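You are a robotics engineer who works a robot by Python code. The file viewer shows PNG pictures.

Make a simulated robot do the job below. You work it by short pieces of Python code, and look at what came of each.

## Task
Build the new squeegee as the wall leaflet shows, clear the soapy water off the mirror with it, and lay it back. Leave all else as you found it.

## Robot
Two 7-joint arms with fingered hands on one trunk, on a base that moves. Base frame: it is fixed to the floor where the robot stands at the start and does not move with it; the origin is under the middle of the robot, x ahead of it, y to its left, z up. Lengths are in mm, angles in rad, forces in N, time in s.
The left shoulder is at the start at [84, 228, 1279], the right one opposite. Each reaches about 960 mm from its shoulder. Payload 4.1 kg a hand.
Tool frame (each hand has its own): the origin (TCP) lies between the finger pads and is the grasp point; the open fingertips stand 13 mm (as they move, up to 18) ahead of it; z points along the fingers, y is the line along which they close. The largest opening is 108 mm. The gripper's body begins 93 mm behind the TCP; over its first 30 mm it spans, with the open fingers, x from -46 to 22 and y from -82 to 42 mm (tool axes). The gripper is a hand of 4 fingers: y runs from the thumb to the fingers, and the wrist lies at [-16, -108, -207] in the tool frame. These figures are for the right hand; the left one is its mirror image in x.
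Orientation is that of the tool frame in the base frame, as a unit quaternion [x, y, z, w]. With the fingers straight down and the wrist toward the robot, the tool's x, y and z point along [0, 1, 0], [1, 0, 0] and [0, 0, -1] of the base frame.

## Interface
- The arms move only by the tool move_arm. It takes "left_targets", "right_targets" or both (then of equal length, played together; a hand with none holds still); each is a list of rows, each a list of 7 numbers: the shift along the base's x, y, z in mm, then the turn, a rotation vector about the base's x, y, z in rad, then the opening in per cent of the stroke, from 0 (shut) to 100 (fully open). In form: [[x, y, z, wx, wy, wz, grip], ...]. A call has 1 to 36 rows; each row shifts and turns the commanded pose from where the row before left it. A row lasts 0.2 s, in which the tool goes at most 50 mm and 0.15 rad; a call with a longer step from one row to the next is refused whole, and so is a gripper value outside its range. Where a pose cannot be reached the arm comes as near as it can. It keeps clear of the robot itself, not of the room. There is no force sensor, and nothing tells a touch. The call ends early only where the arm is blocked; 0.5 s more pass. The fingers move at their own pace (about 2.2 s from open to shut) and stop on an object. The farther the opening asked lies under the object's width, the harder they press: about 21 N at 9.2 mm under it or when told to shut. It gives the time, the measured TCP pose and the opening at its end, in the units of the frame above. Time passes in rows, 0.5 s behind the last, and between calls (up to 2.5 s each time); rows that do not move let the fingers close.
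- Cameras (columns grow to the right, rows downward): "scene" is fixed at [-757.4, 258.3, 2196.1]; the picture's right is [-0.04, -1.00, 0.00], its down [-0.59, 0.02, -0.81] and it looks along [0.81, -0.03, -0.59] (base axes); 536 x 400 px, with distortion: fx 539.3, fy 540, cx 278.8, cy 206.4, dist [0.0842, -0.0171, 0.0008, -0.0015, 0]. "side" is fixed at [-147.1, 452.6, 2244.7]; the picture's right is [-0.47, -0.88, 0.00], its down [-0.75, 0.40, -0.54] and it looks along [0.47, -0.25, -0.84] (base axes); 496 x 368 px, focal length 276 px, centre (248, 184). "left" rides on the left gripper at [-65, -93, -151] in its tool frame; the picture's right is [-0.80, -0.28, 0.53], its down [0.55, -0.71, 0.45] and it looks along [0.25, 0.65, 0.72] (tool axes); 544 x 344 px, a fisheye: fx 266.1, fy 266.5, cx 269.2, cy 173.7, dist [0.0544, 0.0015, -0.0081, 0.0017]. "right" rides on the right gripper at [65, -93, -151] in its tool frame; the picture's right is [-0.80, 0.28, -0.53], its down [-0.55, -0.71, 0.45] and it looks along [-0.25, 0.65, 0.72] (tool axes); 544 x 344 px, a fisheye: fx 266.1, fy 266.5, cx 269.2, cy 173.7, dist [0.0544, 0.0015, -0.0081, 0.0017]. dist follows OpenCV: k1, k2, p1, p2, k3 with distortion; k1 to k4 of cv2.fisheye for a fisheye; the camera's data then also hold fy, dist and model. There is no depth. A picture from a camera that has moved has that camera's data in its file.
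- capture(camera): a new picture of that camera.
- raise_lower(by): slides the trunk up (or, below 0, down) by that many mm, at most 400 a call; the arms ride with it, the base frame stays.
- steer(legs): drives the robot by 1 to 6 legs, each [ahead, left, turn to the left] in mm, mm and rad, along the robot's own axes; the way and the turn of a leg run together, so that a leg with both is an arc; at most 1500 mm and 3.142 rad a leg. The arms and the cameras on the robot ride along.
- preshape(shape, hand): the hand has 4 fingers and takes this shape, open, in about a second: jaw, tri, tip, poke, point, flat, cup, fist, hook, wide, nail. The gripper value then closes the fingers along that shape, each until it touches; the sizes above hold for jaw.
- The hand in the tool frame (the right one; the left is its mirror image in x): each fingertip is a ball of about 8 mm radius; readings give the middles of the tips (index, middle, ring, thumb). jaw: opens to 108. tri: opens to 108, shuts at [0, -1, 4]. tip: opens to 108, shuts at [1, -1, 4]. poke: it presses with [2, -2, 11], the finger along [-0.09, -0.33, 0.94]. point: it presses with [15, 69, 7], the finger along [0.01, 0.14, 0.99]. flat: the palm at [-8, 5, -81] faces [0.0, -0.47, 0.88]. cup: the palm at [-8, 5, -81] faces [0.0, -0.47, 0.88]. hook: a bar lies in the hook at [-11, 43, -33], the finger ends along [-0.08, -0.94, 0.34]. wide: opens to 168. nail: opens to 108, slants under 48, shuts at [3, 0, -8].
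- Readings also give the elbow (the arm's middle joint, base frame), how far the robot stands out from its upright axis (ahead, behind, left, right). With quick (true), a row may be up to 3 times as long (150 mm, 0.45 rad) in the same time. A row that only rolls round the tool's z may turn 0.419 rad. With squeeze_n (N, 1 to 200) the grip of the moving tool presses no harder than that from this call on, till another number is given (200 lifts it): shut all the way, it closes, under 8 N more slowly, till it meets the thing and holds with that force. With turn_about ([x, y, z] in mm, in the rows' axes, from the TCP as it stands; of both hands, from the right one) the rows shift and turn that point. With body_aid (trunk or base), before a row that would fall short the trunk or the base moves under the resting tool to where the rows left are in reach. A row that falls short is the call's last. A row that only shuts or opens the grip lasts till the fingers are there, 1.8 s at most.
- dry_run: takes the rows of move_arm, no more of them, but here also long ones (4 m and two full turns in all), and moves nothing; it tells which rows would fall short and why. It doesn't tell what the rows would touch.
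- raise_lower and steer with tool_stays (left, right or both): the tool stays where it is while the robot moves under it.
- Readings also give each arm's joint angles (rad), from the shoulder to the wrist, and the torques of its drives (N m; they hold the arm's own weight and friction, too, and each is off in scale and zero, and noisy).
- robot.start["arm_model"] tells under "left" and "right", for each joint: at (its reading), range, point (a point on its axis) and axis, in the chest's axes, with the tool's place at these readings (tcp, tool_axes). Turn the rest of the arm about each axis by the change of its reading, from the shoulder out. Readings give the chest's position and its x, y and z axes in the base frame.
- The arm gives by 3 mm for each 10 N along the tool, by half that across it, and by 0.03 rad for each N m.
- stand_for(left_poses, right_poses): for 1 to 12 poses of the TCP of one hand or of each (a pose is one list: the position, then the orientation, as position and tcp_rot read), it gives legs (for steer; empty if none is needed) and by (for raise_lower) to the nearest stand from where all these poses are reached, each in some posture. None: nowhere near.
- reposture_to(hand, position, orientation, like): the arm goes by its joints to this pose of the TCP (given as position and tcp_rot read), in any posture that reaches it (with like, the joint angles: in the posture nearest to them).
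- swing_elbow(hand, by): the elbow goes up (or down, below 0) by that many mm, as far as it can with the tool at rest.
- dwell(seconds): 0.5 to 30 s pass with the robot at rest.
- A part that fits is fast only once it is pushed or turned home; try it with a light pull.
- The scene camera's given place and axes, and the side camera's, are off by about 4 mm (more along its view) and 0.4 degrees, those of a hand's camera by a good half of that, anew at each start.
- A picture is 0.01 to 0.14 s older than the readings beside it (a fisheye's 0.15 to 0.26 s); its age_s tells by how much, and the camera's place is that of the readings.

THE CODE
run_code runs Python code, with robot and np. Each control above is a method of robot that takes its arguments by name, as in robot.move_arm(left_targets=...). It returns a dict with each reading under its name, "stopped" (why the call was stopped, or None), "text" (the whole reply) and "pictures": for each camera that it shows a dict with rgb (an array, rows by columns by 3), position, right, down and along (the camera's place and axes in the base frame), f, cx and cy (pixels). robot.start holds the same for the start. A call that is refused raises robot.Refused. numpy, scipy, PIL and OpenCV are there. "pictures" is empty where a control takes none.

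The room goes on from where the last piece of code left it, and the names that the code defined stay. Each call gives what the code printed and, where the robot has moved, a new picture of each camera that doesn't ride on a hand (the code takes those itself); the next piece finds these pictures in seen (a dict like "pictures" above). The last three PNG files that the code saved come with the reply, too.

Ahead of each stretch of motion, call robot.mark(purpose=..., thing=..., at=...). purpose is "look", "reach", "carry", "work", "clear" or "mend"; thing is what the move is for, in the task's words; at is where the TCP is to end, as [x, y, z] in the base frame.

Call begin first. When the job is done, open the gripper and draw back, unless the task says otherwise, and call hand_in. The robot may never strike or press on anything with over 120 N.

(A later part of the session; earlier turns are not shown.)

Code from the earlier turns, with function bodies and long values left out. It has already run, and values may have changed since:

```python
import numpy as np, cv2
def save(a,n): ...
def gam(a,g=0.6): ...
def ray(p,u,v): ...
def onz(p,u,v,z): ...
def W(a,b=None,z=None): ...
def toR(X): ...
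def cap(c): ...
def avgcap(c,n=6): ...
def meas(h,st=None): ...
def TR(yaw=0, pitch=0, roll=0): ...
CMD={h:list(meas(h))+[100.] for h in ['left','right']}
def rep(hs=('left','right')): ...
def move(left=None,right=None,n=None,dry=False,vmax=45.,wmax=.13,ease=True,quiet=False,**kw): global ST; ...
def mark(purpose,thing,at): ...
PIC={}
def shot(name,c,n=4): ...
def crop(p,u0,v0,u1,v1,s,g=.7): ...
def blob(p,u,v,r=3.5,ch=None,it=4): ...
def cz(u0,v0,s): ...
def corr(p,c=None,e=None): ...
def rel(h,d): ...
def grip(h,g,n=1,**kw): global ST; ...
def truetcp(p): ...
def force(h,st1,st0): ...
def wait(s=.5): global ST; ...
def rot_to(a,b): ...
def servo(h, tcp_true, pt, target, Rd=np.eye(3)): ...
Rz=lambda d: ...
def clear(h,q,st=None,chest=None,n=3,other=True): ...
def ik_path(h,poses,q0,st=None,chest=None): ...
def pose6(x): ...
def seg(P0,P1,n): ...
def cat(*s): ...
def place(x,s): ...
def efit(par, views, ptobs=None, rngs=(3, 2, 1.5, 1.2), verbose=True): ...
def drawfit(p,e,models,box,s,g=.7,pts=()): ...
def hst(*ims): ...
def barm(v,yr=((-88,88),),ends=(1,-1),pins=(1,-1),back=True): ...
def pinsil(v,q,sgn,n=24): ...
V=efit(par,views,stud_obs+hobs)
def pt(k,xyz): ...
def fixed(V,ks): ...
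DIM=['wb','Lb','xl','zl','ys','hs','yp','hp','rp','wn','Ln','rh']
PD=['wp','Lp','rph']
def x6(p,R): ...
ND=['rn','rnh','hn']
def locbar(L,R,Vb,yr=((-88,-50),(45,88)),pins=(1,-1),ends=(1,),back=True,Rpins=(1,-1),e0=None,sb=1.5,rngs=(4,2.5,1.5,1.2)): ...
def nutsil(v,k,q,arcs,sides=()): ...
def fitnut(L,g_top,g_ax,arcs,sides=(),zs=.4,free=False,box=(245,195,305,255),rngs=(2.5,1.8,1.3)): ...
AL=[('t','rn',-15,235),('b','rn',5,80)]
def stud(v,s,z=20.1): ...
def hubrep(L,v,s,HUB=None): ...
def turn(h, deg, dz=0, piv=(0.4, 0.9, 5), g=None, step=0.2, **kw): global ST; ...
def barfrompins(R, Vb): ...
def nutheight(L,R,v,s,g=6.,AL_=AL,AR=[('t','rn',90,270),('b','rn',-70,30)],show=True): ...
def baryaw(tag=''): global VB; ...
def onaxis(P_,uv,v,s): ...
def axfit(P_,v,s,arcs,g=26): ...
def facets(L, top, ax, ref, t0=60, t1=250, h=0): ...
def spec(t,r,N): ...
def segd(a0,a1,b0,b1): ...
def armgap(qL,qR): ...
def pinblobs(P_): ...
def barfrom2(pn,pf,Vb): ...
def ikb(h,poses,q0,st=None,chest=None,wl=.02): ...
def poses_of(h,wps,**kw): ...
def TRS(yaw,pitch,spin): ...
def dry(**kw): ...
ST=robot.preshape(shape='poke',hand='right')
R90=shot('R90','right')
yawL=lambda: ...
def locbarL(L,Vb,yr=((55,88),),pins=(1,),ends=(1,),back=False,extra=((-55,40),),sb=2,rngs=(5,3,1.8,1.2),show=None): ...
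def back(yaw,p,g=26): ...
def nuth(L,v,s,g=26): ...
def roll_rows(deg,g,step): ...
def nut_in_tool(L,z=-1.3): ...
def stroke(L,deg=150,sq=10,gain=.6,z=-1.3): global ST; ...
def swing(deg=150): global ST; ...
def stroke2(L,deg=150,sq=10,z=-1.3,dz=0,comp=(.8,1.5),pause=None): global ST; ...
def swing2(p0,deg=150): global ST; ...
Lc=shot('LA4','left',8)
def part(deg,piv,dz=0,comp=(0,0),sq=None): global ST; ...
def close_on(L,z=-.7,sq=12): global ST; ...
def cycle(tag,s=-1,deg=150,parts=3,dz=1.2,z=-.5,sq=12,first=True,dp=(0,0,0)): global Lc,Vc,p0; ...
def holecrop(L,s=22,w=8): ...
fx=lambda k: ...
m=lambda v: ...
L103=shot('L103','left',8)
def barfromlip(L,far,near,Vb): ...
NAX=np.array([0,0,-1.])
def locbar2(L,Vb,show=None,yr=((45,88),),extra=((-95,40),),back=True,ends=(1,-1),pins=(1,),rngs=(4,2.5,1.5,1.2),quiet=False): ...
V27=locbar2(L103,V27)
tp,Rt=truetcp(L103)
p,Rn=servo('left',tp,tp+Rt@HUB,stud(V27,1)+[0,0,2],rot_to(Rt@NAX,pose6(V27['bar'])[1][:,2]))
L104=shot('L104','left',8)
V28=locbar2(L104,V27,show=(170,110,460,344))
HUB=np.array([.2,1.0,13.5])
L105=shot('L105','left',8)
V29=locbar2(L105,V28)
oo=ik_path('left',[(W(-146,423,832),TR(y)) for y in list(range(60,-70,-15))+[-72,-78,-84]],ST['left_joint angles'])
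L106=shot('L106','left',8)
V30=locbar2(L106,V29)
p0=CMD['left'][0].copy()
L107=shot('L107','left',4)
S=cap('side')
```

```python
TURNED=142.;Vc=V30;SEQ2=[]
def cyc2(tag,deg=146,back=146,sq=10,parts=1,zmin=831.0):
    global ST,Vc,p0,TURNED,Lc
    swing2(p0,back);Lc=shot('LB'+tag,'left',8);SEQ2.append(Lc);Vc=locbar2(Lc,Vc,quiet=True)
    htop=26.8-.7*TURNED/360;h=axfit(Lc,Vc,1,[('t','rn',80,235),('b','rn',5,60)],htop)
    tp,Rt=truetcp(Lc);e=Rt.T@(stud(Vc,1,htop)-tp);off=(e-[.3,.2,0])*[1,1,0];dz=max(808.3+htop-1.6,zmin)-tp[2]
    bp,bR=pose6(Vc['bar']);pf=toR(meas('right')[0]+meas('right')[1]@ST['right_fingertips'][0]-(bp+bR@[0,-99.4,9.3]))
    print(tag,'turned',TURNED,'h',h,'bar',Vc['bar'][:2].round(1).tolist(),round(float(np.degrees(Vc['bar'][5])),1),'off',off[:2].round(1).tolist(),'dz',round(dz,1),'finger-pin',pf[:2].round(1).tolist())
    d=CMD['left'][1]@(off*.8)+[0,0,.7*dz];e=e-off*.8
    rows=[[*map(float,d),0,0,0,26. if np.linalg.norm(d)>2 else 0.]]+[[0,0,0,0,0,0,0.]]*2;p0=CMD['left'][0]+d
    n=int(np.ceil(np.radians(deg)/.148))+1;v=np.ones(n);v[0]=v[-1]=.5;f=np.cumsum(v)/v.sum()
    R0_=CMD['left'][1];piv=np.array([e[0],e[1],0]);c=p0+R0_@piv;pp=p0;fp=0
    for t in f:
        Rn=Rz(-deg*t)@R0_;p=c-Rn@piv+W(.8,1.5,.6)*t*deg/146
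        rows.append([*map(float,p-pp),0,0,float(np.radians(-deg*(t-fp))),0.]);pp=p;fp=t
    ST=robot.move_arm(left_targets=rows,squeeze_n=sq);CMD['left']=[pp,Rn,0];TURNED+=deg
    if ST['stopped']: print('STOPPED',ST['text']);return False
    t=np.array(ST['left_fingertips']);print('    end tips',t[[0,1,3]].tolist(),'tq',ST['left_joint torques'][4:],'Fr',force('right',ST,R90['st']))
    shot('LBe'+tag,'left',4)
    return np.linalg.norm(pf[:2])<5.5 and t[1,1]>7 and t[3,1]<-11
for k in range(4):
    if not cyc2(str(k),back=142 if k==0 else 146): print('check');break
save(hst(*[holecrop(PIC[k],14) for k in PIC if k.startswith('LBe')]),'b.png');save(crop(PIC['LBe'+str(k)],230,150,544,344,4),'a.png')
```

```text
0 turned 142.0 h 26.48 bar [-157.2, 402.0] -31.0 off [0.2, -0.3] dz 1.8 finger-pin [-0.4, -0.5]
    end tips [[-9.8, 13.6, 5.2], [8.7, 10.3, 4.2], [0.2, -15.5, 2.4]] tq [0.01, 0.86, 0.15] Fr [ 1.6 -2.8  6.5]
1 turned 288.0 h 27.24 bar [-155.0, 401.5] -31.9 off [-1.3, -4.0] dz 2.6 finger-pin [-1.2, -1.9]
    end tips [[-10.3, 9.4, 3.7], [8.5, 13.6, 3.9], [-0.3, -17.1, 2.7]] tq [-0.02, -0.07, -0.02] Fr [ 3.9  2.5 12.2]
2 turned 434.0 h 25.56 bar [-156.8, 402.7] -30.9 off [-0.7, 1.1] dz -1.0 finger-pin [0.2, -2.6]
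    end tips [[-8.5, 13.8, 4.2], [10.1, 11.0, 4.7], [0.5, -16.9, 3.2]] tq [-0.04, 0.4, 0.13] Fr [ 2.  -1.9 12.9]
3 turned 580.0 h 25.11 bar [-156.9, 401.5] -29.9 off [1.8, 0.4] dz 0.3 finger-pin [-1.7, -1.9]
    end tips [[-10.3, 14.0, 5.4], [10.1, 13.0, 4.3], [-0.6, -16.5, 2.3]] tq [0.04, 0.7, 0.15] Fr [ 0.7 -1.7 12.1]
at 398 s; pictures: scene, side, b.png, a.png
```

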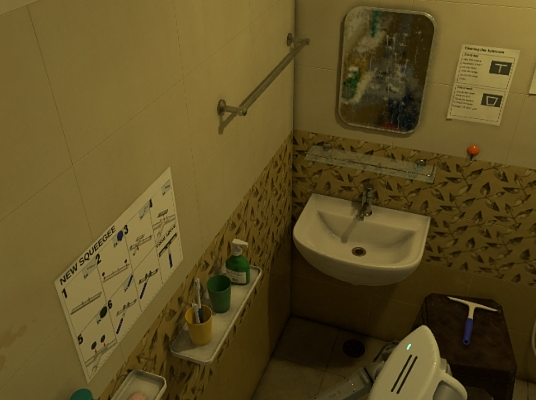

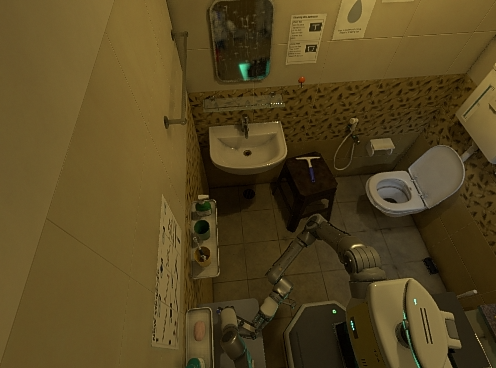

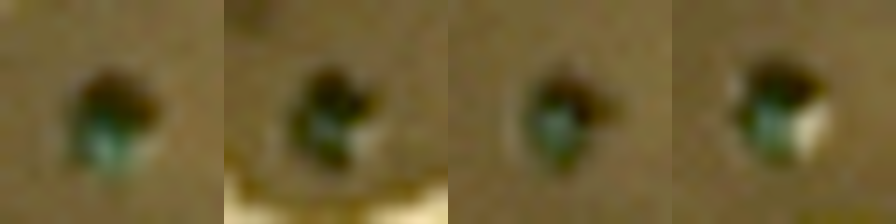

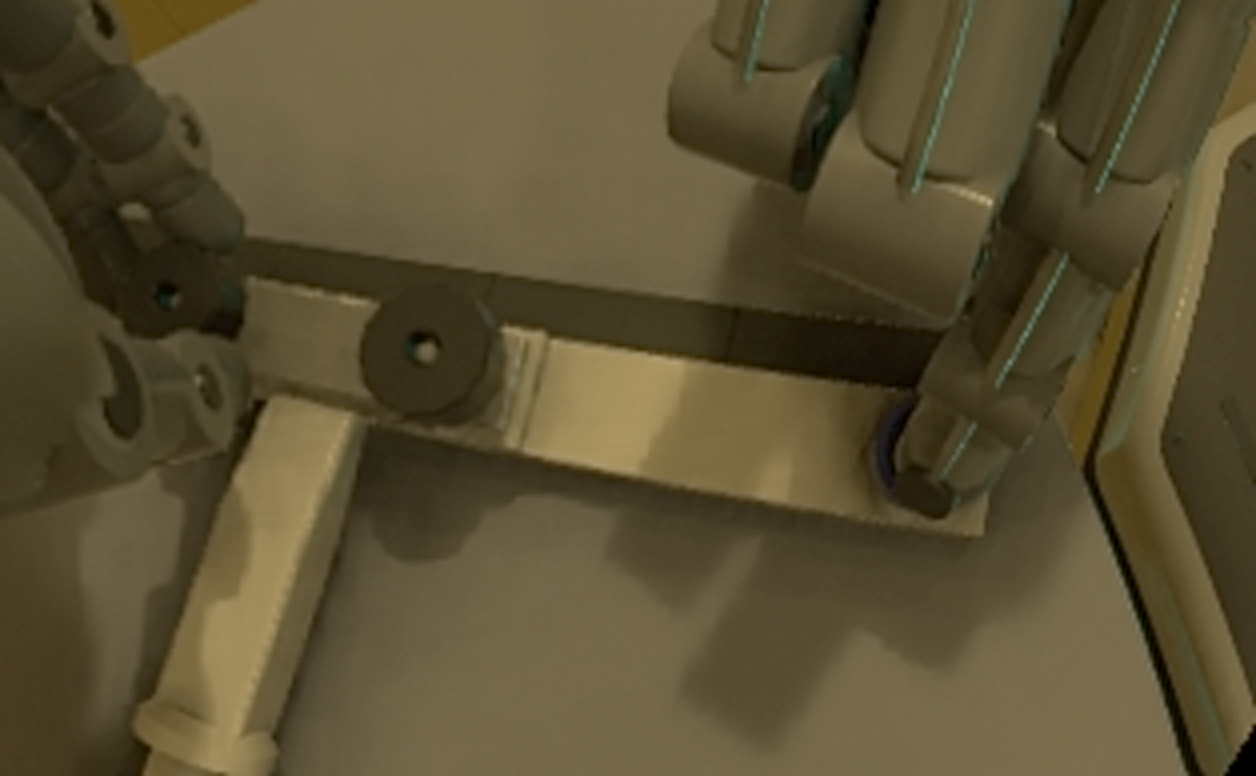

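```python
for k in range(4,8):
    if not cyc2(str(k)): print('check');break
save(hst(*[holecrop(PIC[k_],11) for k_ in PIC if k_.startswith('LBe')]),'b.png');save(crop(PIC['LBe'+str(k)],230,150,544,344,4),'a.png')
```

```text
4 turned 726.0 h 25.14 bar [-155.0, 400.3] -30.9 off [1.2, -1.6] dz -0.2 finger-pin [-2.6, -2.1]
    end tips [[-9.3, 13.8, 3.5], [10.2, 10.0, 4.2], [0.1, -16.2, 3.8]] tq [-0.01, 1.12, 0.19] Fr [-0.6 -2.7 13.3]
5 turned 872.0 h 25.04 bar [-154.0, 399.1] -32.0 off [1.2, -2.2] dz 0.3 finger-pin [-0.9, -2.5]
    end tips [[-9.5, 14.0, 4.8], [9.7, 9.3, 4.6], [-0.3, -15.7, 3.0]] tq [0.0, 0.9, 0.17] Fr [ 3.3 -1.4 15.7]
6 turned 1018.0 h 25.05 bar [-154.4, 395.7] -32.5 off [1.8, -2.1] dz -0.0 finger-pin [0.9, 2.0]
    end tips [[-9.7, 13.8, 4.8], [8.0, 10.5, 3.9], [0.0, -16.0, 3.8]] tq [0.0, 0.98, 0.17] Fr [-0.1 -3.3  8.3]
7 turned 1164.0 h 24.46 bar [-154.2, 394.1] -33.7 off [2.5, -1.1] dz 0.7 finger-pin [0.7, 2.0]
    end tips [[-9.7, 14.9, 5.0], [9.7, 10.9, 3.7], [-0.1, -15.1, 3.0]] tq [-0.03, 1.13, 0.18] Fr [ 0.9 -3.3 12.3]
at 438 s; pictures: scene, side, b.png, a.png
```

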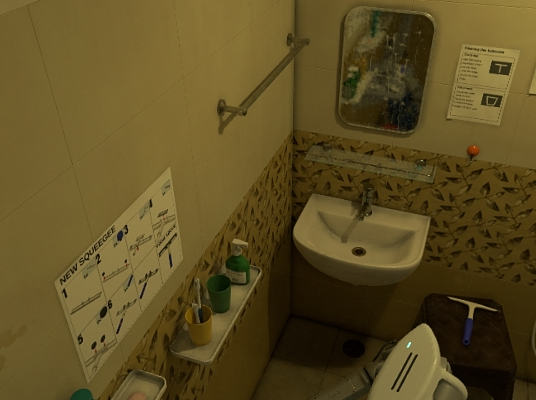

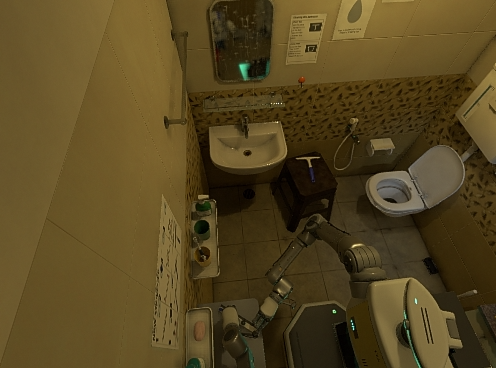

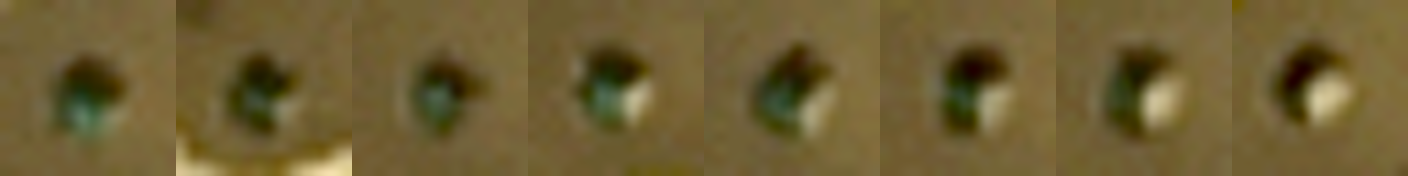

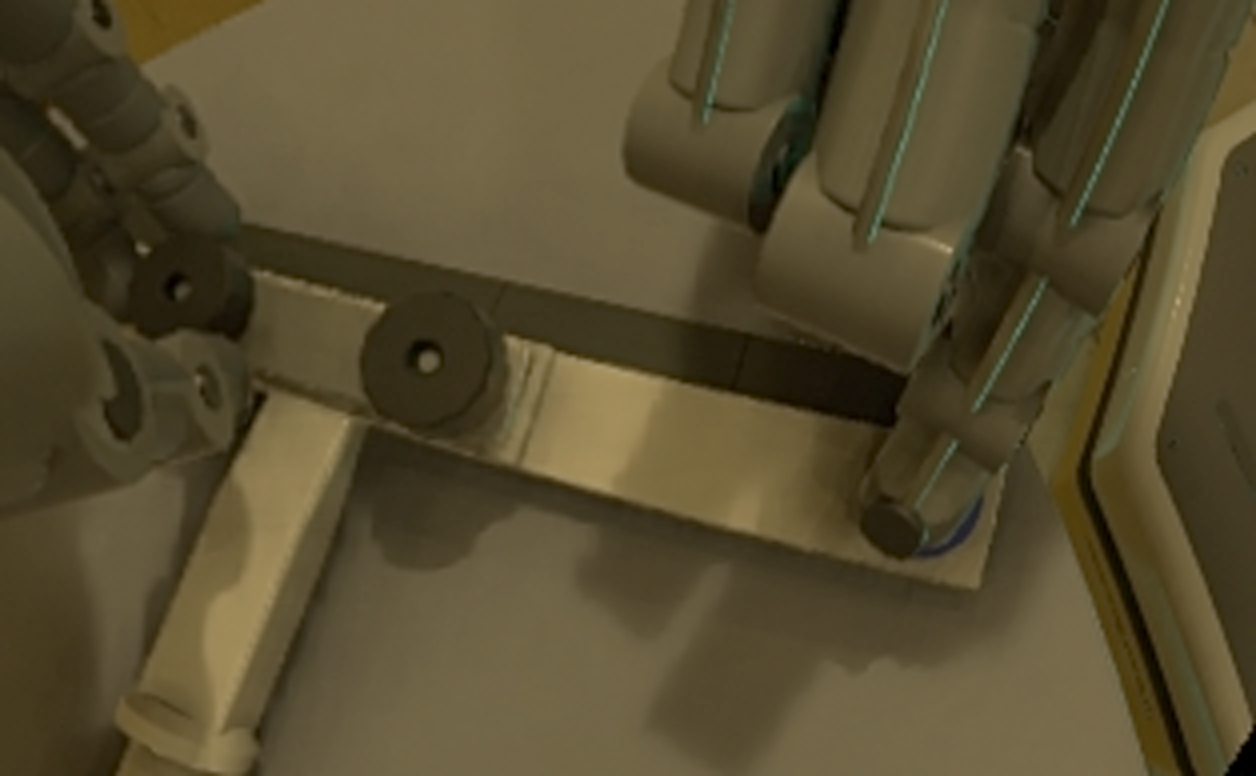

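```python
ok=cyc2('8',sq=14)
def last(tag,n=4,deg=30,sq=21):
    global ST,Vc,p0,TURNED,Lc
    swing2(p0,146);Lc=shot('LB'+tag,'left',8);Vc=locbar2(Lc,Vc)
    tp,Rt=truetcp(Lc);e=Rt.T@(stud(Vc,1,24)-tp);off=(e-[.3,.2,0])*[1,1,0];dz=831.0-tp[2];print(off.round(1),round(dz,1),axfit(Lc,Vc,1,[('t','rn',80,235),('b','rn',5,60)],24))
    d=CMD['left'][1]@(off*.8)+[0,0,.8*dz];p0=CMD['left'][0]+d
    ST=robot.move_arm(left_targets=[[*map(float,d),0,0,0,26.]]+[[0,0,0,0,0,0,0.]]*3,squeeze_n=sq);CMD['left'][0]=p0;CMD['left'][2]=0
    print('closed',[ST['left_fingertips'][i] for i in(0,1,3)],ST['left_joint torques'][4:],force('right',ST,R90['st']));t0=np.array(ST['left_fingertips']);ims=[crop(shot('Lt','left'),235,185,325,265,4,.5)]
    for k in range(n):
        part(deg,(e-off*.8)[:2],comp=(.8*deg/146,1.5*deg/146));t=np.array(ST['left_fingertips']);ims.append(crop(shot('Lt%s%d'%(tag,k),'left'),235,185,325,265,4,.5))
        if (t[0,1]-t[1,1])-(t0[0,1]-t0[1,1])>5: print('fingers roll');break
    save(hst(*ims[-4:]),'a.png')
if ok: last('9')
```

```text
8 turned 1310.0 h 24.24 bar [-154.1, 394.5] -35.1 off [1.8, -2.4] dz 0.3 finger-pin [1.9, 1.6]
    end tips [[-9.1, 15.3, 5.6], [9.2, 10.2, 4.0], [0.0, -15.4, 3.4]] tq [-0.16, 0.78, 0.05] Fr [-0.2 -2.6  8. ]
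bar [-152.7, 394.6, 808.3] -33.2 eL [-0.1, -0.0, 1.8]
[-0.5 -0.3 -0. ] -1.1 22.52
closed [[-8.9, 5.9, 5.0], [10.4, -3.5, -1.6], [-1.7, -1.2, 2.5]] [-1.06, -0.55, 0.06] [ 1.5 -0.   0.5]
yaw 36 tips [[-9.6, 6.9, 4.1], [11.1, -4.6, -1.2], [-2.6, 0.4, 0.8]] tq [-1.17, -0.49, 0.11] Fr [1.6 0.1 0.4] [2.6, -3.9, 1.8]
yaw 6 tips [[-9.6, 6.9, 4.1], [9.9, -5.1, -0.7], [-2.6, 0.4, 0.8]] tq [-1.1, -0.28, 0.18] Fr [0.5 1.  0.2] [2.6, -3.9, 1.8]
yaw -24 tips [[-9.6, 6.9, 4.1], [9.9, -5.1, -0.7], [-2.6, 0.4, 0.8]] tq [-1.04, 0.03, 0.12] Fr [1.3 0.5 0.5] [2.6, -3.9, 1.8]
yaw -54 tips [[-9.6, 6.9, 4.1], [9.9, -5.1, -0.7], [-2.6, 0.4, 0.8]] tq [-0.54, 0.26, 0.08] Fr [ 1.5 -0.1  0.4] [2.6, -3.9, 1.8]
at 460 s; pictures: scene, side, a.png
```

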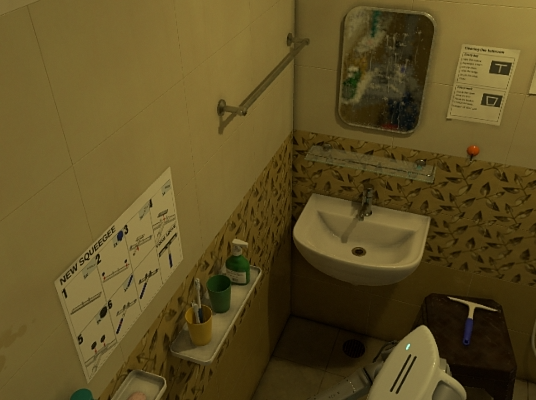

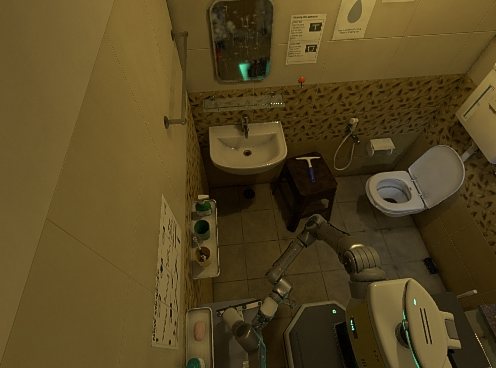

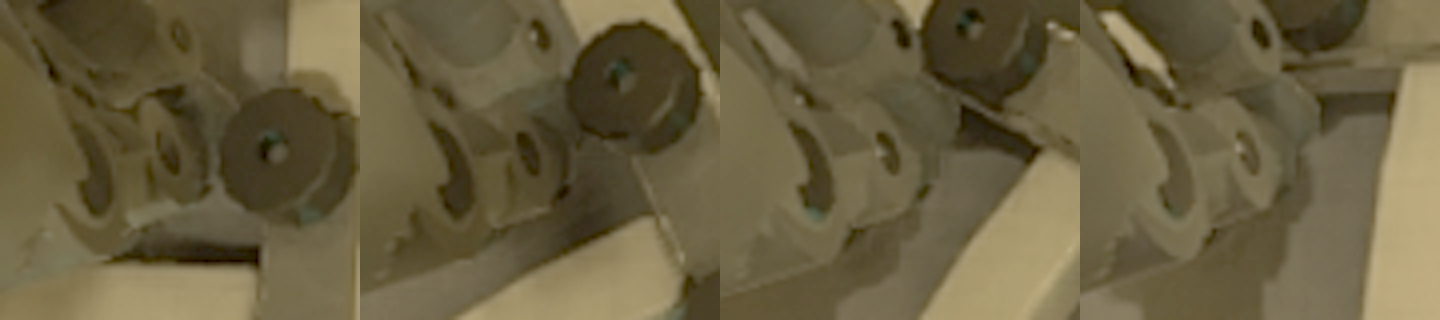

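```python
L110=shot('L110','left',8);R110=shot('R110','right',8)
save(hst(gam(L110['rgb'],.7),gam(R110['rgb'],.7)),'b.png')
save(hst(crop(PIC['LB9'],200,130,420,330,3.4,.55),crop(PIC['Lt'],200,130,420,330,3.4,.55)),'a.png')
S=avgcap('side',8);save(crop(S,170,280,330,368,7),'c.png');rep(['left','right'])
```

```text
left pos [-140.4  413.9  828.2] err [-1.2  0.  -3.3] rot err mrad [3.  3.3 6.4] gap 0.0 elbow [-515.   317.4 1224.7] q [1.494, 0.286, -2.026, 1.611, 0.466, -0.522, 1.52]
   tips [[-9.6, 6.9, 4.1], [9.9, -5.1, -0.7], [27.4, -5.1, -70.8], [-2.6, 0.4, 0.8]] tq [22.66, 4.72, 8.15, -1.22, -0.54, 0.26, 0.08]
right pos [-204.3  314.3  817.8] err [-1.9  0.2  0.5] rot err mrad [-0.1 -1.7 -1.6] gap 0.1 elbow [201.3 -41.3 978.6] q [0.031, 0.817, -0.749, 1.775, -2.684, -0.426, -2.986]
   tips [[2.6, -3.9, 1.8], [-9.9, -3.7, -50.5], [-27.1, -7.9, -59.1], [5.7, -4.5, -43.6]] tq [7.91, 8.69, 5.27, 6.86, 1.08, -1.34, 0.08]
at 460 s; pictures: b.png, a.png, c.png
```

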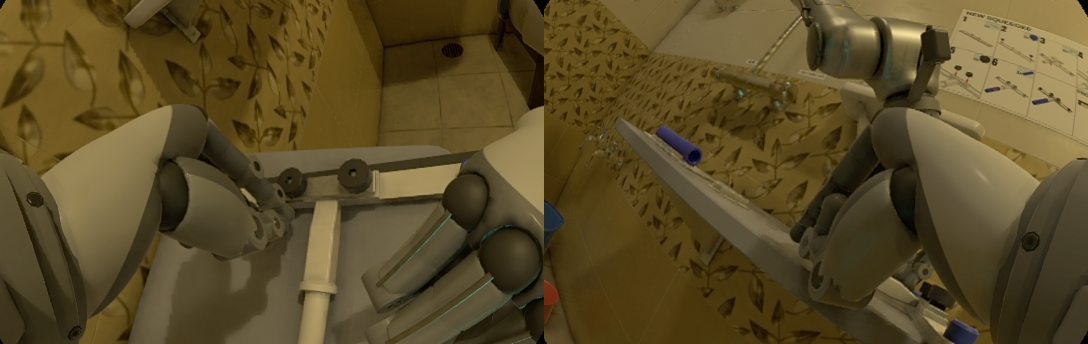

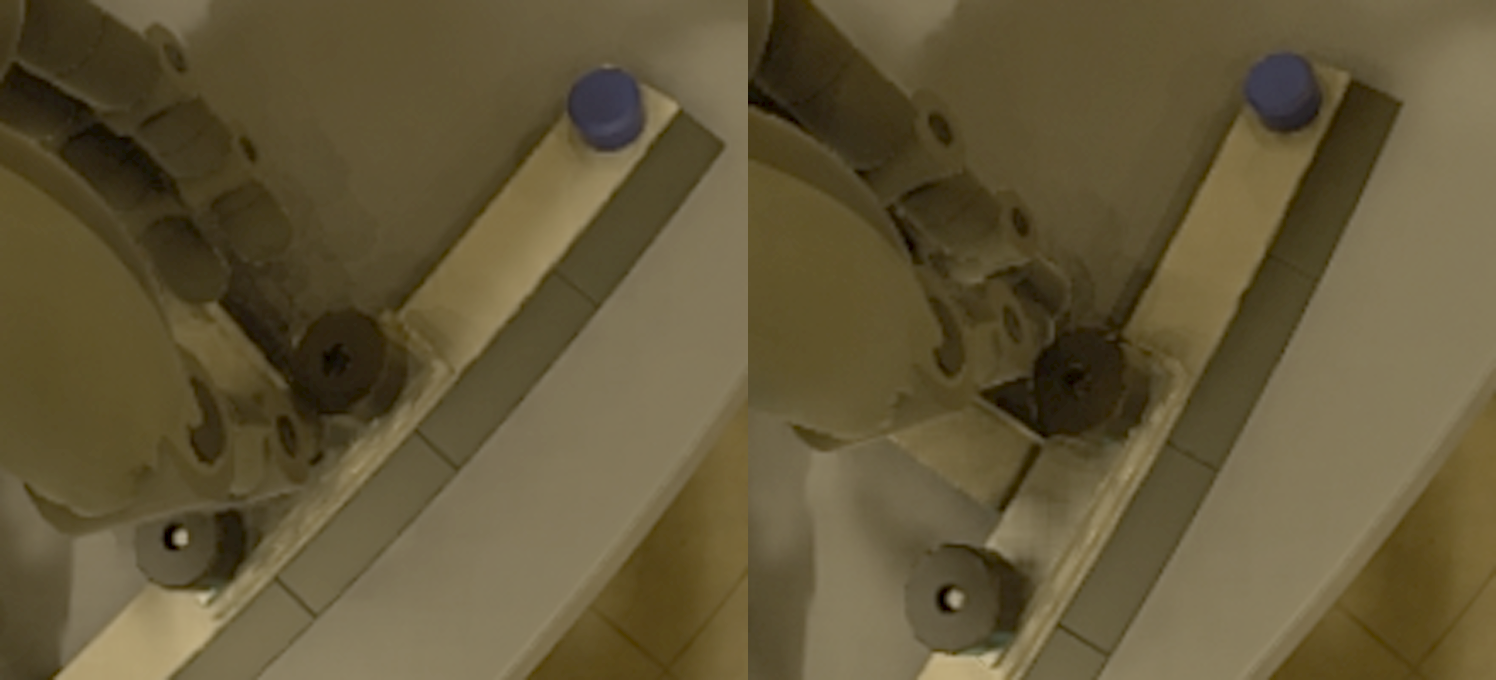

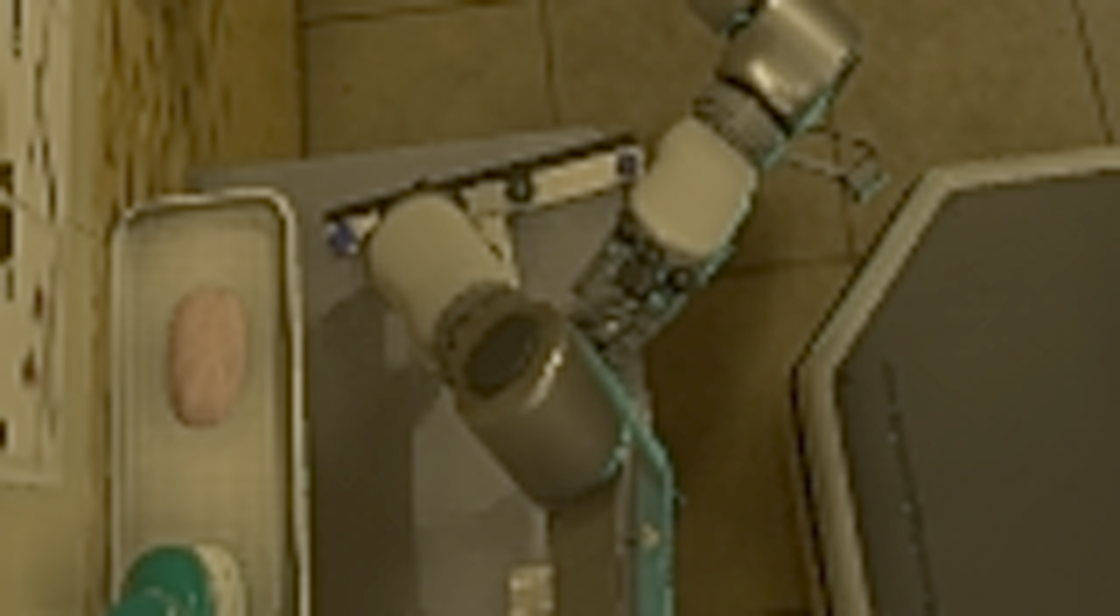

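```python
q=corr(L110);nf=toR(onz(q,*blob(L110,290,181,r=3,ch=lambda a:-np.abs(a[...,0]-np.median(a[175:187,284:296,0]))),832.3));nn=toR(onz(q,354,174,832.3));print(nf,nn,np.linalg.norm(nf-nn))
u=(nf-nn)[:2]/np.linalg.norm((nf-nn)[:2]);cen=(nf+nn)[:2]/2
g=barfrom2(cen-99*u,cen+99*u,Vc)
par=dict(eL=(np.zeros(6),np.r_[[.8,.8,2],[.003]*3]),bar=(g['bar'],np.r_[3,3,.05,.001,.01,.06]),hN=(24.,1.),hF=(24.,1.),**fixed(V,DIM+PD+ND));par['bar'][0][2]=808.3
def nutat(v,s,h,L,arcs):
    bp,bR=pose6(v['bar']);return nutsil({**v,'n':x6(bp+bR@[0,s*24.1,h],bR)},'n',corr(L),arcs)
m=lambda v:cat(barm(v,((-85,-42),),ends=()),place(v['bar'],seg((v['xl'],-10,-v['zl']),(v['xl'],10,-v['zl']),5)),place(v['bar'],seg((v['xl'],42,-v['zl']),(v['xl'],70,-v['zl']),6)),nutat(v,-1,v['hN'],L110,[('t','rn',70,290),('b','rn',-70,70)]),nutat(v,1,v['hF'],L110,[('t','rn',70,200),('b','rn',-20,70)]))
V31=efit(par,[(L110,'eL',m)],rngs=(4,3,2,1.3),verbose=False);L110['e']=V31['eL']
print(V31['bar'][:3],np.degrees(V31['bar'][5]),toR(V31['eL'][:3]),V31['hN'],V31['hF'],'studs',toR(stud(V31,1)),toR(stud(V31,-1)))
save(drawfit(L110,V31['eL'],[m(V31)[0]],(230,130,490,344),5),'a.png')
bp,bR=pose6(V31['bar']);print('pins',toR(bp+bR@[0,-99.4,9]),toR(bp+bR@[0,99.4,9]),'tail',toR(bp+bR@[-123,0,5]),'tcp',toR(truetcp(L110)[0]))
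print([ (k,PIC[k]['st']['chest position'][2],round(PIC[k]['st']['left_position'][2],1)) for k in PIC if k.startswith('LB') or k.startswith('Lt')])
save(hst(crop(PIC['LBe8'],230,150,544,344,3),holecrop(PIC['LBe8'],14)),'b.png')
```

```text
[-107.   406.9  832.3] [-103.1  359.4  832.3] 47.62486407219014
[-104.1  384.8  808.3] 5.799036240064372 [-0.1 -0.1  0.1] 22.915384145392792 22.80035078465549 studs [-106.2  408.9  828.4] [-101.3  360.9  828.4]
pins [-93.9 286.  817.3] [-114.   483.7  817.3] tail [-226.4  372.4  815.5] tcp [-139.7  413.4  827.7]
[('LB0', 1260.0, 830.7), ('LBe0', 1263.0, 832.9), ('LB1', 1264.3, 831.9), ('LBe1', 1259.9, 831.9), ('LB2', 1261.5, 832.8), ('LBe2', 1262.5, 832.1), ('LB3', 1261.1, 830.6), ('LBe3', 1256.7, 830.9), ('LB4', 1258.9, 832.1), ('LBe4', 1259.6, 832.1), ('LB5', 1258.7, 830.9), ('LBe5', 1261.7, 831.7), ('LB6', 1262.5, 830.8), ('LBe6', 1263.5, 830.2), ('LB7', 1259.5, 829.0), ('LBe7', 1261.0, 830.2), ('LB8', 1260.0, 829.7), ('LBe8', 1261.1, 829.1), ('LB9', 1258.2, 829.9), ('Lt', 1258.1, 827.9), ('Lt90', 1260.8, 827.4), ('Lt91', 1260.8, 826.5), ('Lt92', 1258.2, 827.3), ('Lt93', 1256.8, 828.2)]
at 460 s; pictures: a.png, b.png
```

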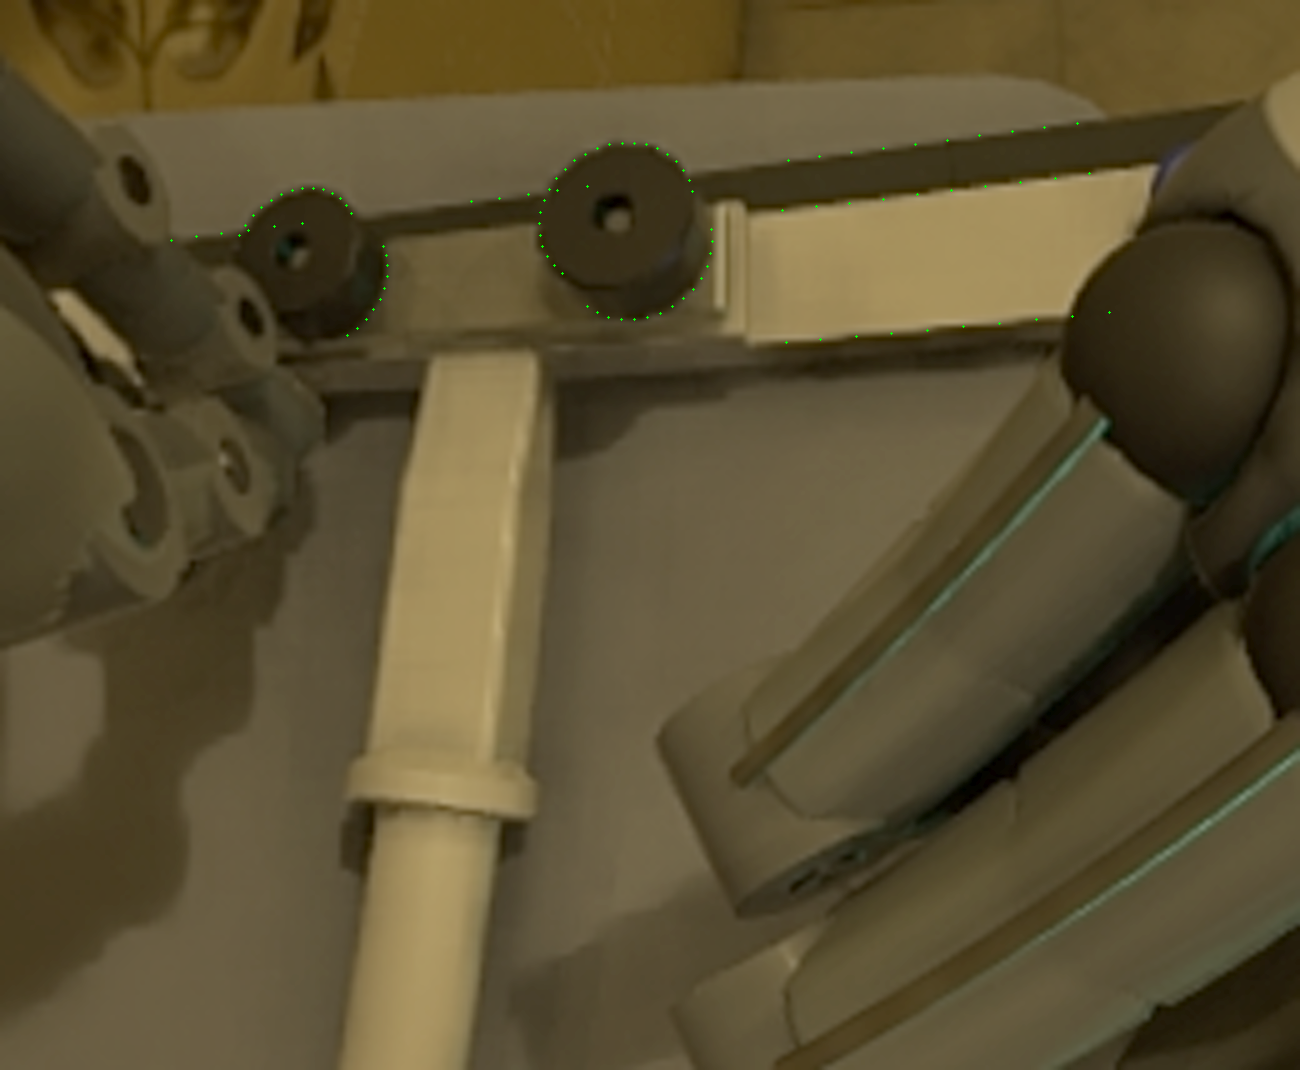

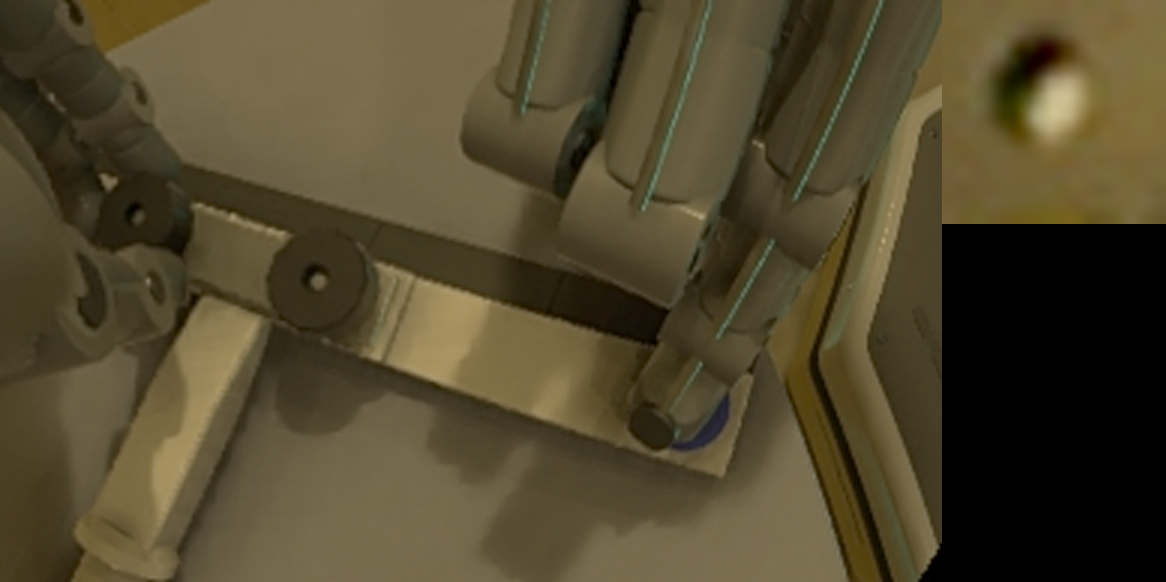

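```python
sF=stud(V31,1,24)
mark('mend','far nut, to slide the squeegee back and finish tightening',sF)
err=meas('left')[0]-CMD['left'][0];print(toR(err))
p=sF+[0,0,-.8]-TR(25)@np.array([.3,.2,0])-err*[0,0,1]
wl=[(rel('left',[0,0,24]),None,0),(p+W(-12,2,22),TR(-10),28),(p+[0,0,20],TR(25),28)]
wr=[(rel('right',[0,0,13]),)]
o=ikb('left',poses_of('left',wl+[(p,)]),ST['left_joint angles']);print(min(armgap(q,ST['right_joint angles'])[0] for q,e in o),min(clear('left',q)[0] for q,e in o))
move(left=wl,right=wr,vmax=25,squeeze_n=10)
wait(.5);L111=shot('L111','left',6)
V32=locbar2(L111,V31,show=(170,60,460,344),extra=((-40,40),),ends=(1,))
tp,Rt=truetcp(L111);print('stud in tool',Rt.T@(stud(V32,1,24)-tp))
```

```text
[-1.2  0.  -3.3]
(65, 'flange', 'palm') (69, 'flange', 'soapshelf')
rows 14 clock 463.4
left pos [-106.8  410.   851.7] err [-1.1  1.2 -3.1] rot err mrad [-1.8 -0.8 14.6] gap 30.3 elbow [-396.4  285.9 1178.4] q [1.461, -0.051, -1.747, 1.428, 0.927, -1.569, 2.367]
   tips [[-10.2, 22.8, 4.2], [10.4, 22.7, 3.6], [27.3, -7.8, -59.7], [1.5, -23.1, 2.8]] tq [20.8, 2.88, 7.6, -0.43, -1.22, -0.37, 0.03]
right pos [-201.6  312.1  830.9] err [ 0.8 -1.9  0.6] rot err mrad [-0.1 -1.7 -1.6] gap 0.1 elbow [210.4 -41.1 979.5] q [0.024, 0.84, -0.728, 1.834, -2.655, -0.386, -3.0]
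   tips [[2.6, -3.9, 1.8], [-9.9, -3.7, -50.5], [-27.1, -7.9, -59.1], [5.7, -4.5, -43.6]] tq [7.54, 9.03, 5.32, 7.02, 1.09, -1.28, 0.08]
bar [-104.6, 387.0, 808.3] 7.7 eL [0.0, -0.1, 1.2]
stud in tool [ 0.8  1.5 20.4]
at 464 s; pictures: scene, side, a.png
```

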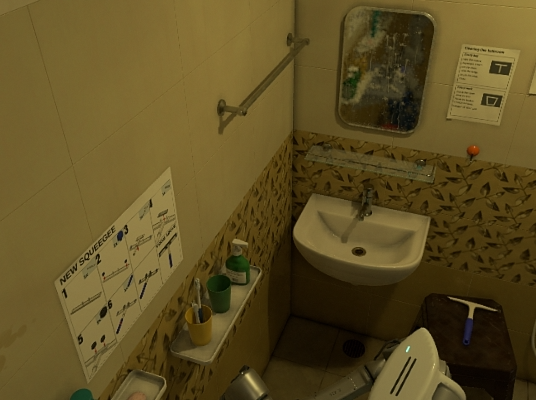

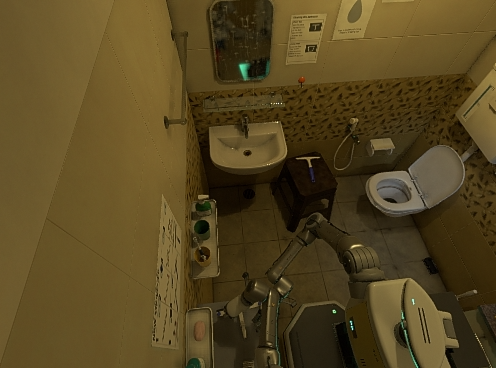

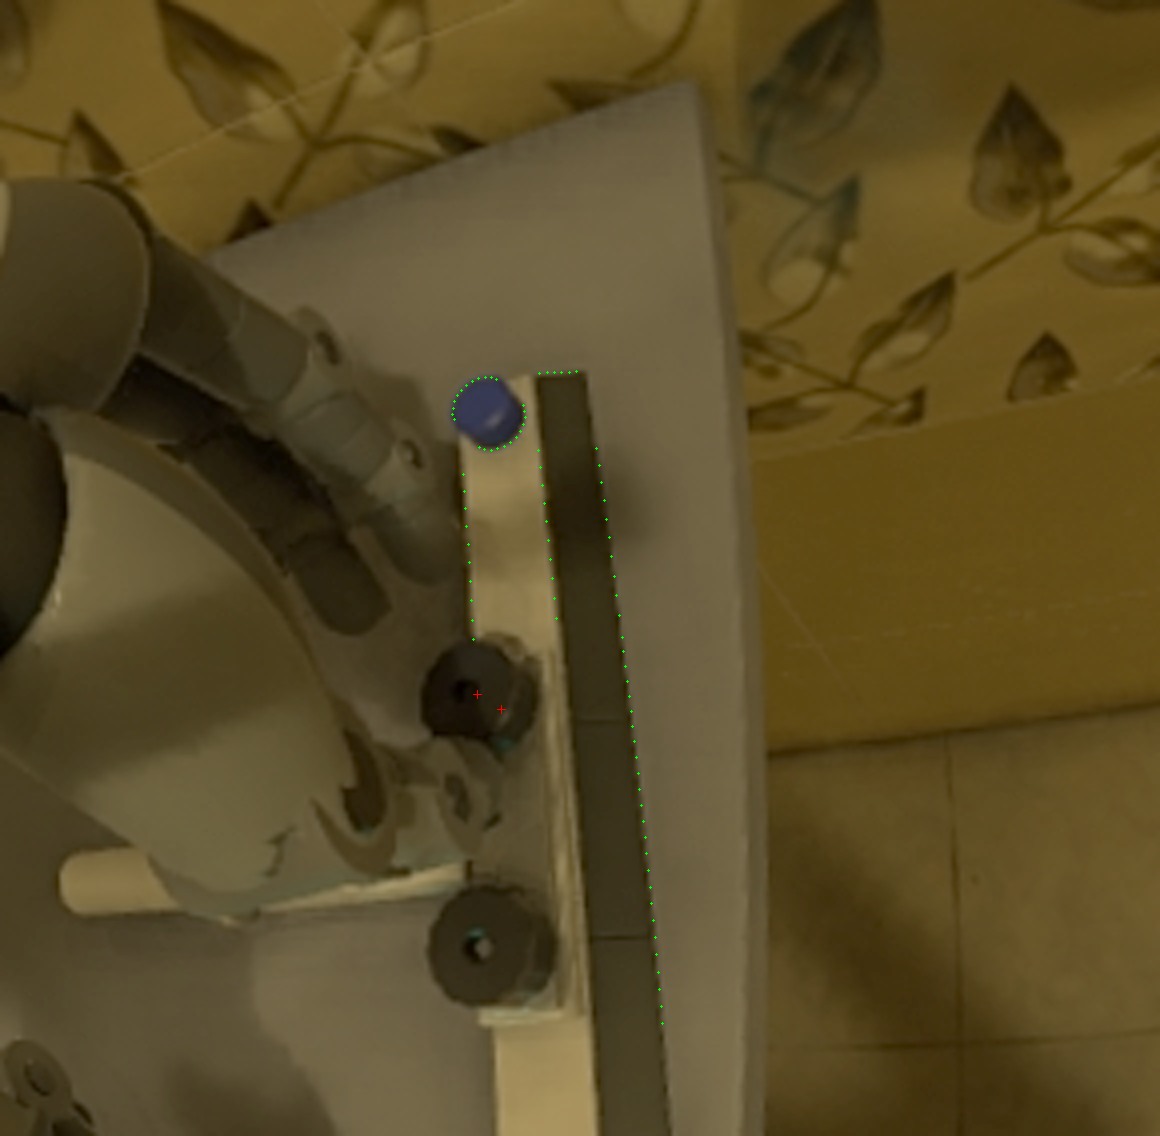

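```python
e=Rt.T@(stud(V32,1,24)-tp);d=Rt@(e-[.3,.2,-.7]);print(toR(d))
move(left=[(CMD['left'][0]+d*[1,1,.3],None,27),(CMD['left'][0]+d,None,27)],vmax=8)
grip('left',0,n=2,squeeze_n=12)
t=np.array(ST['left_fingertips']);L112=shot('L112','left',4);print(nut_in_tool(L112,-.7))
rb=meas('right')[0]+meas('right')[1]@np.array([2.3,0,3]);print('ball',toR(rb))
if 9<t[0,1]<17 and 8<t[1,1]<17 and t[3,1]<-12:
    pinT=toR(rb)[:2];yT=-28;sT=pinT+123.5*np.array([np.sin(np.radians(-yT)),np.cos(np.radians(yT))]);s0=toR(stud(V32,1))[:2]
    dy=yT-np.degrees(V32['bar'][5]);print(sT,dy)
    mark('mend','slide the squeegee back under the holding finger',W(*sT,832))
    move(left=[(rel('left',[0,0,.8]),),(rel('left',[*(sT-s0),.8]),Rz(dy)@CMD['left'][1])],vmax=8,wmax=.09)
    wait(.5);L113=shot('L113','left',6);R113=shot('R113','right',6)
    save(hst(gam(L113['rgb'],.7),gam(R113['rgb'],.7)),'b.png');save(crop(R113,205,185,305,285,7,.6),'a.png')
```

```text
[ -1.    0.9 -21.1]
rows 3 clock 465.0
left pos [-107.5  408.8  829.5] err [-0.7 -0.9 -4.2] rot err mrad [-2.6  1.  10.6] gap 30.2 elbow [-398.5  281.2 1164.3] q [1.436, -0.061, -1.766, 1.403, 0.908, -1.552, 2.363]
   tips [[-10.2, 22.5, 3.8], [10.4, 22.7, 3.6], [27.3, -7.8, -59.7], [1.5, -23.1, 2.8]] tq [19.87, 2.9, 7.48, -0.84, -1.22, -0.37, 0.04]
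left pos [-107.5  409.2  829.5] err [-0.8 -0.5 -4.2] rot err mrad [-1.8 -0.8 10.6] gap 12.6 elbow [-398.5  281.2 1164.3] q [1.436, -0.061, -1.766, 1.401, 0.908, -1.552, 2.361]
   tips [[-9.6, 9.9, 5.3], [9.8, 9.4, 4.3], [26.2, -7.3, -63.5], [1.0, -20.1, 3.4]] tq [19.82, 3.42, 7.74, -0.32, -1.17, -0.33, 0.1]
[ 1.8 -1.8 -0.7]
ball [-204.9  312.2  829.4]
[-147.   421.3] -35.66139790747653
rows 9 clock 468.9
left pos [-145.9  419.4  830.4] err [ 0.3 -0.7 -4.1] rot err mrad [ 2.2 -1.8 11.4] gap 10.8 elbow [-493.   310.4 1179.9] q [1.426, 0.206, -1.855, 1.672, 0.604, -1.192, 1.977]
   tips [[-9.6, 9.9, 5.3], [9.8, 9.4, 4.3], [26.3, -4.4, -70.5], [1.0, -20.1, 3.4]] tq [21.19, 3.68, 8.75, -0.28, -1.28, -0.21, 0.11]
at 469 s; pictures: scene, side, b.png, a.png
```

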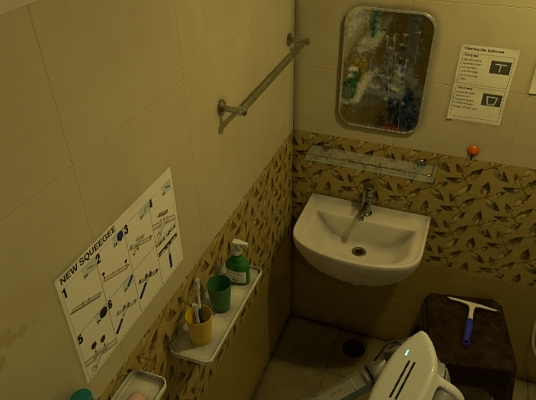

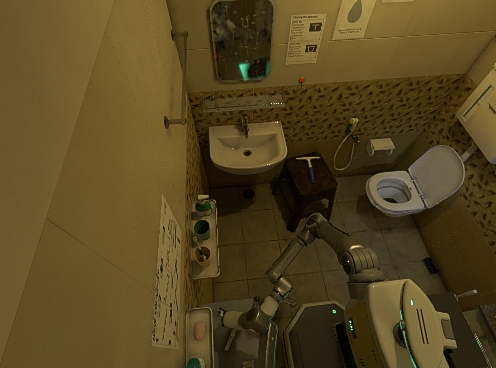

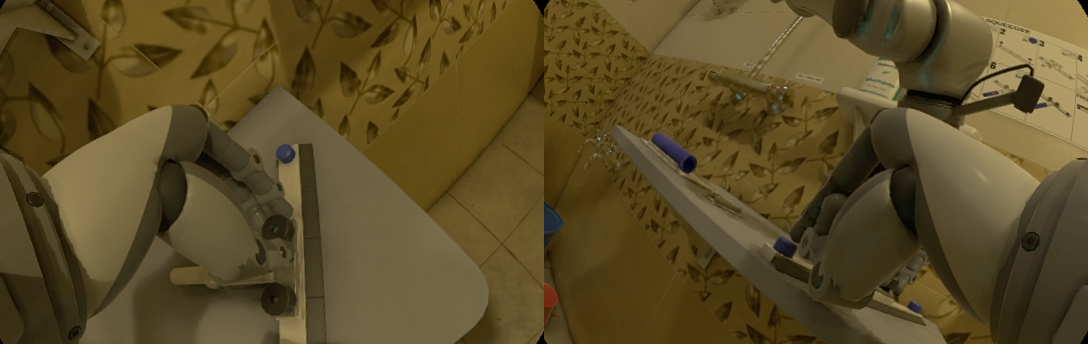

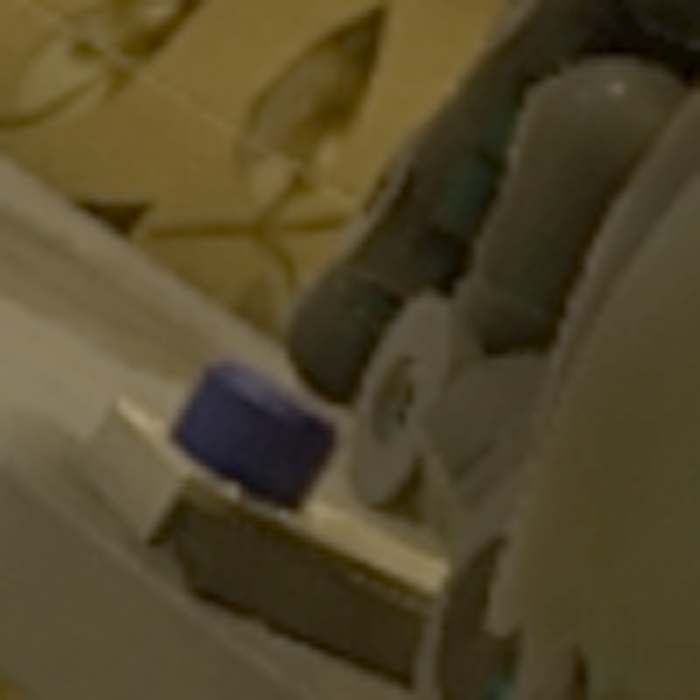

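```python
sT0=toR(meas('left')[0])[:2];u=np.array([np.sin(np.radians(28)),np.cos(np.radians(28))])
V33=locbar2(L113,barfrom2(sT0-123.5*u,sT0+75.3*u,V32),extra=((-40,40),),ends=(1,));bp,bR=pose6(V33['bar']);pinN=bp+bR@[0,-99.4,9.3]
a=R113['rgb'].astype(float);uv=cz(205,185,7)(255,433);o,d=ray(corr(R113),*uv);X=o+d*((pinN-o)@d);print(toR(pinN),toR(X),toR(rb))
dd=toR(X-rb);dd[2]=0;print(dd)
if np.linalg.norm(dd)<9:
    mark('work','hold the bar and tighten the second black nut',CMD['left'][0])
    move(right=[(rel('right',dd),),(rel('right',dd+[0,0,-12.5]),)],left=[(rel('left',[0,0,-.3]),)],vmax=6)
    grip('left',0,n=2,squeeze_n=18)
    t0=np.array(ST['left_fingertips']);print('Fr',force('right',ST,R90['st']));e=nut_in_tool(shot('Lt','left'),-.7);print(e);ims=[crop(PIC['Lt'],235,185,325,265,4,.5)]
    for k in range(3):
        part(20,(.5,-1.5));t=np.array(ST['left_fingertips']);L=shot('Lu%d'%k,'left');ims.append(crop(L,235,185,325,265,4,.5))
        if (t[0,1]-t[1,1])-(t0[0,1]-t0[1,1])>5 or t[3,1]>-11: print('fingers roll');break
    save(hst(*ims),'a.png')
```

```text
bar [-160.4, 397.7, 808.3] -30.0 eL [0.2, 0.0, 1.1]
[-209.9  311.5  817.6] [-208.2  311.8  812.9] [-204.9  312.2  829.4]
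[-3.3 -0.4  0. ]
rows 3 clock 470.5
left pos [-145.6  419.5  831.5] err [ 0.6 -0.6 -2.7] rot err mrad [ 2.2 -1.8 11.4] gap 11.3 elbow [-493.9  311.3 1179. ] q [1.424, 0.204, -1.855, 1.669, 0.602, -1.19, 1.977]
   tips [[-8.5, 10.3, 4.2], [10.5, 9.7, 4.2], [26.3, -4.4, -70.5], [0.7, -19.2, 3.3]] tq [21.69, 3.97, 8.77, 0.93, -0.87, -0.04, 0.04]
right pos [-205.   311.9  821.4] err [ 0.6 -1.7  3.6] rot err mrad [ 4.9  3.7 -0.6] gap 0.1 elbow [208.3 -41.1 971.2] q [0.023, 0.831, -0.73, 1.826, -2.665, -0.393, -2.998]
   tips [[2.3, 4.0, 4.2], [-9.9, -3.7, -50.5], [-27.1, -7.9, -59.1], [5.7, -4.5, -43.6]] tq [6.92, 9.05, 4.28, 3.89, 0.58, 0.31, -0.1]
left pos [-145.9  419.3  831.5] err [ 0.4 -0.8 -2.7] rot err mrad [ 2.   0.2 11.4] gap 10.4 elbow [-493.9  311.3 1179. ] q [1.424, 0.204, -1.855, 1.67, 0.604, -1.192, 1.977]
   tips [[-10.0, 9.0, 5.4], [9.7, 8.7, 3.6], [26.3, -4.4, -70.5], [0.7, -19.2, 3.3]] tq [21.27, 3.73, 8.6, 0.12, -1.19, -0.19, 0.08]
Fr [ 2.1 -1.1  7.5]
[ 2.1 -1.8 -0.7]
yaw -31 tips [[-10.4, 10.7, 3.7], [9.7, 8.7, 3.6], [0.7, -19.2, 3.3]] tq [-0.88, 0.06, 0.0] Fr [ 0.1 -0.3 10.6] [2.0, 1.3, 4.6]
yaw -51 tips [[-10.4, 10.7, 3.7], [10.1, 8.1, 4.7], [0.7, -19.2, 3.3]] tq [-0.78, 0.07, -0.06] Fr [-0.5  0.7 12. ] [2.0, 1.2, 2.6]
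yaw -71 tips [[-8.5, 10.0, 5.1], [8.5, 9.1, 4.3], [0.7, -19.2, 3.3]] tq [-0.32, 0.45, -0.04] Fr [-1.   0.9 12.2] [2.0, 1.2, 2.6]
at 475 s; pictures: scene, side, a.png
```

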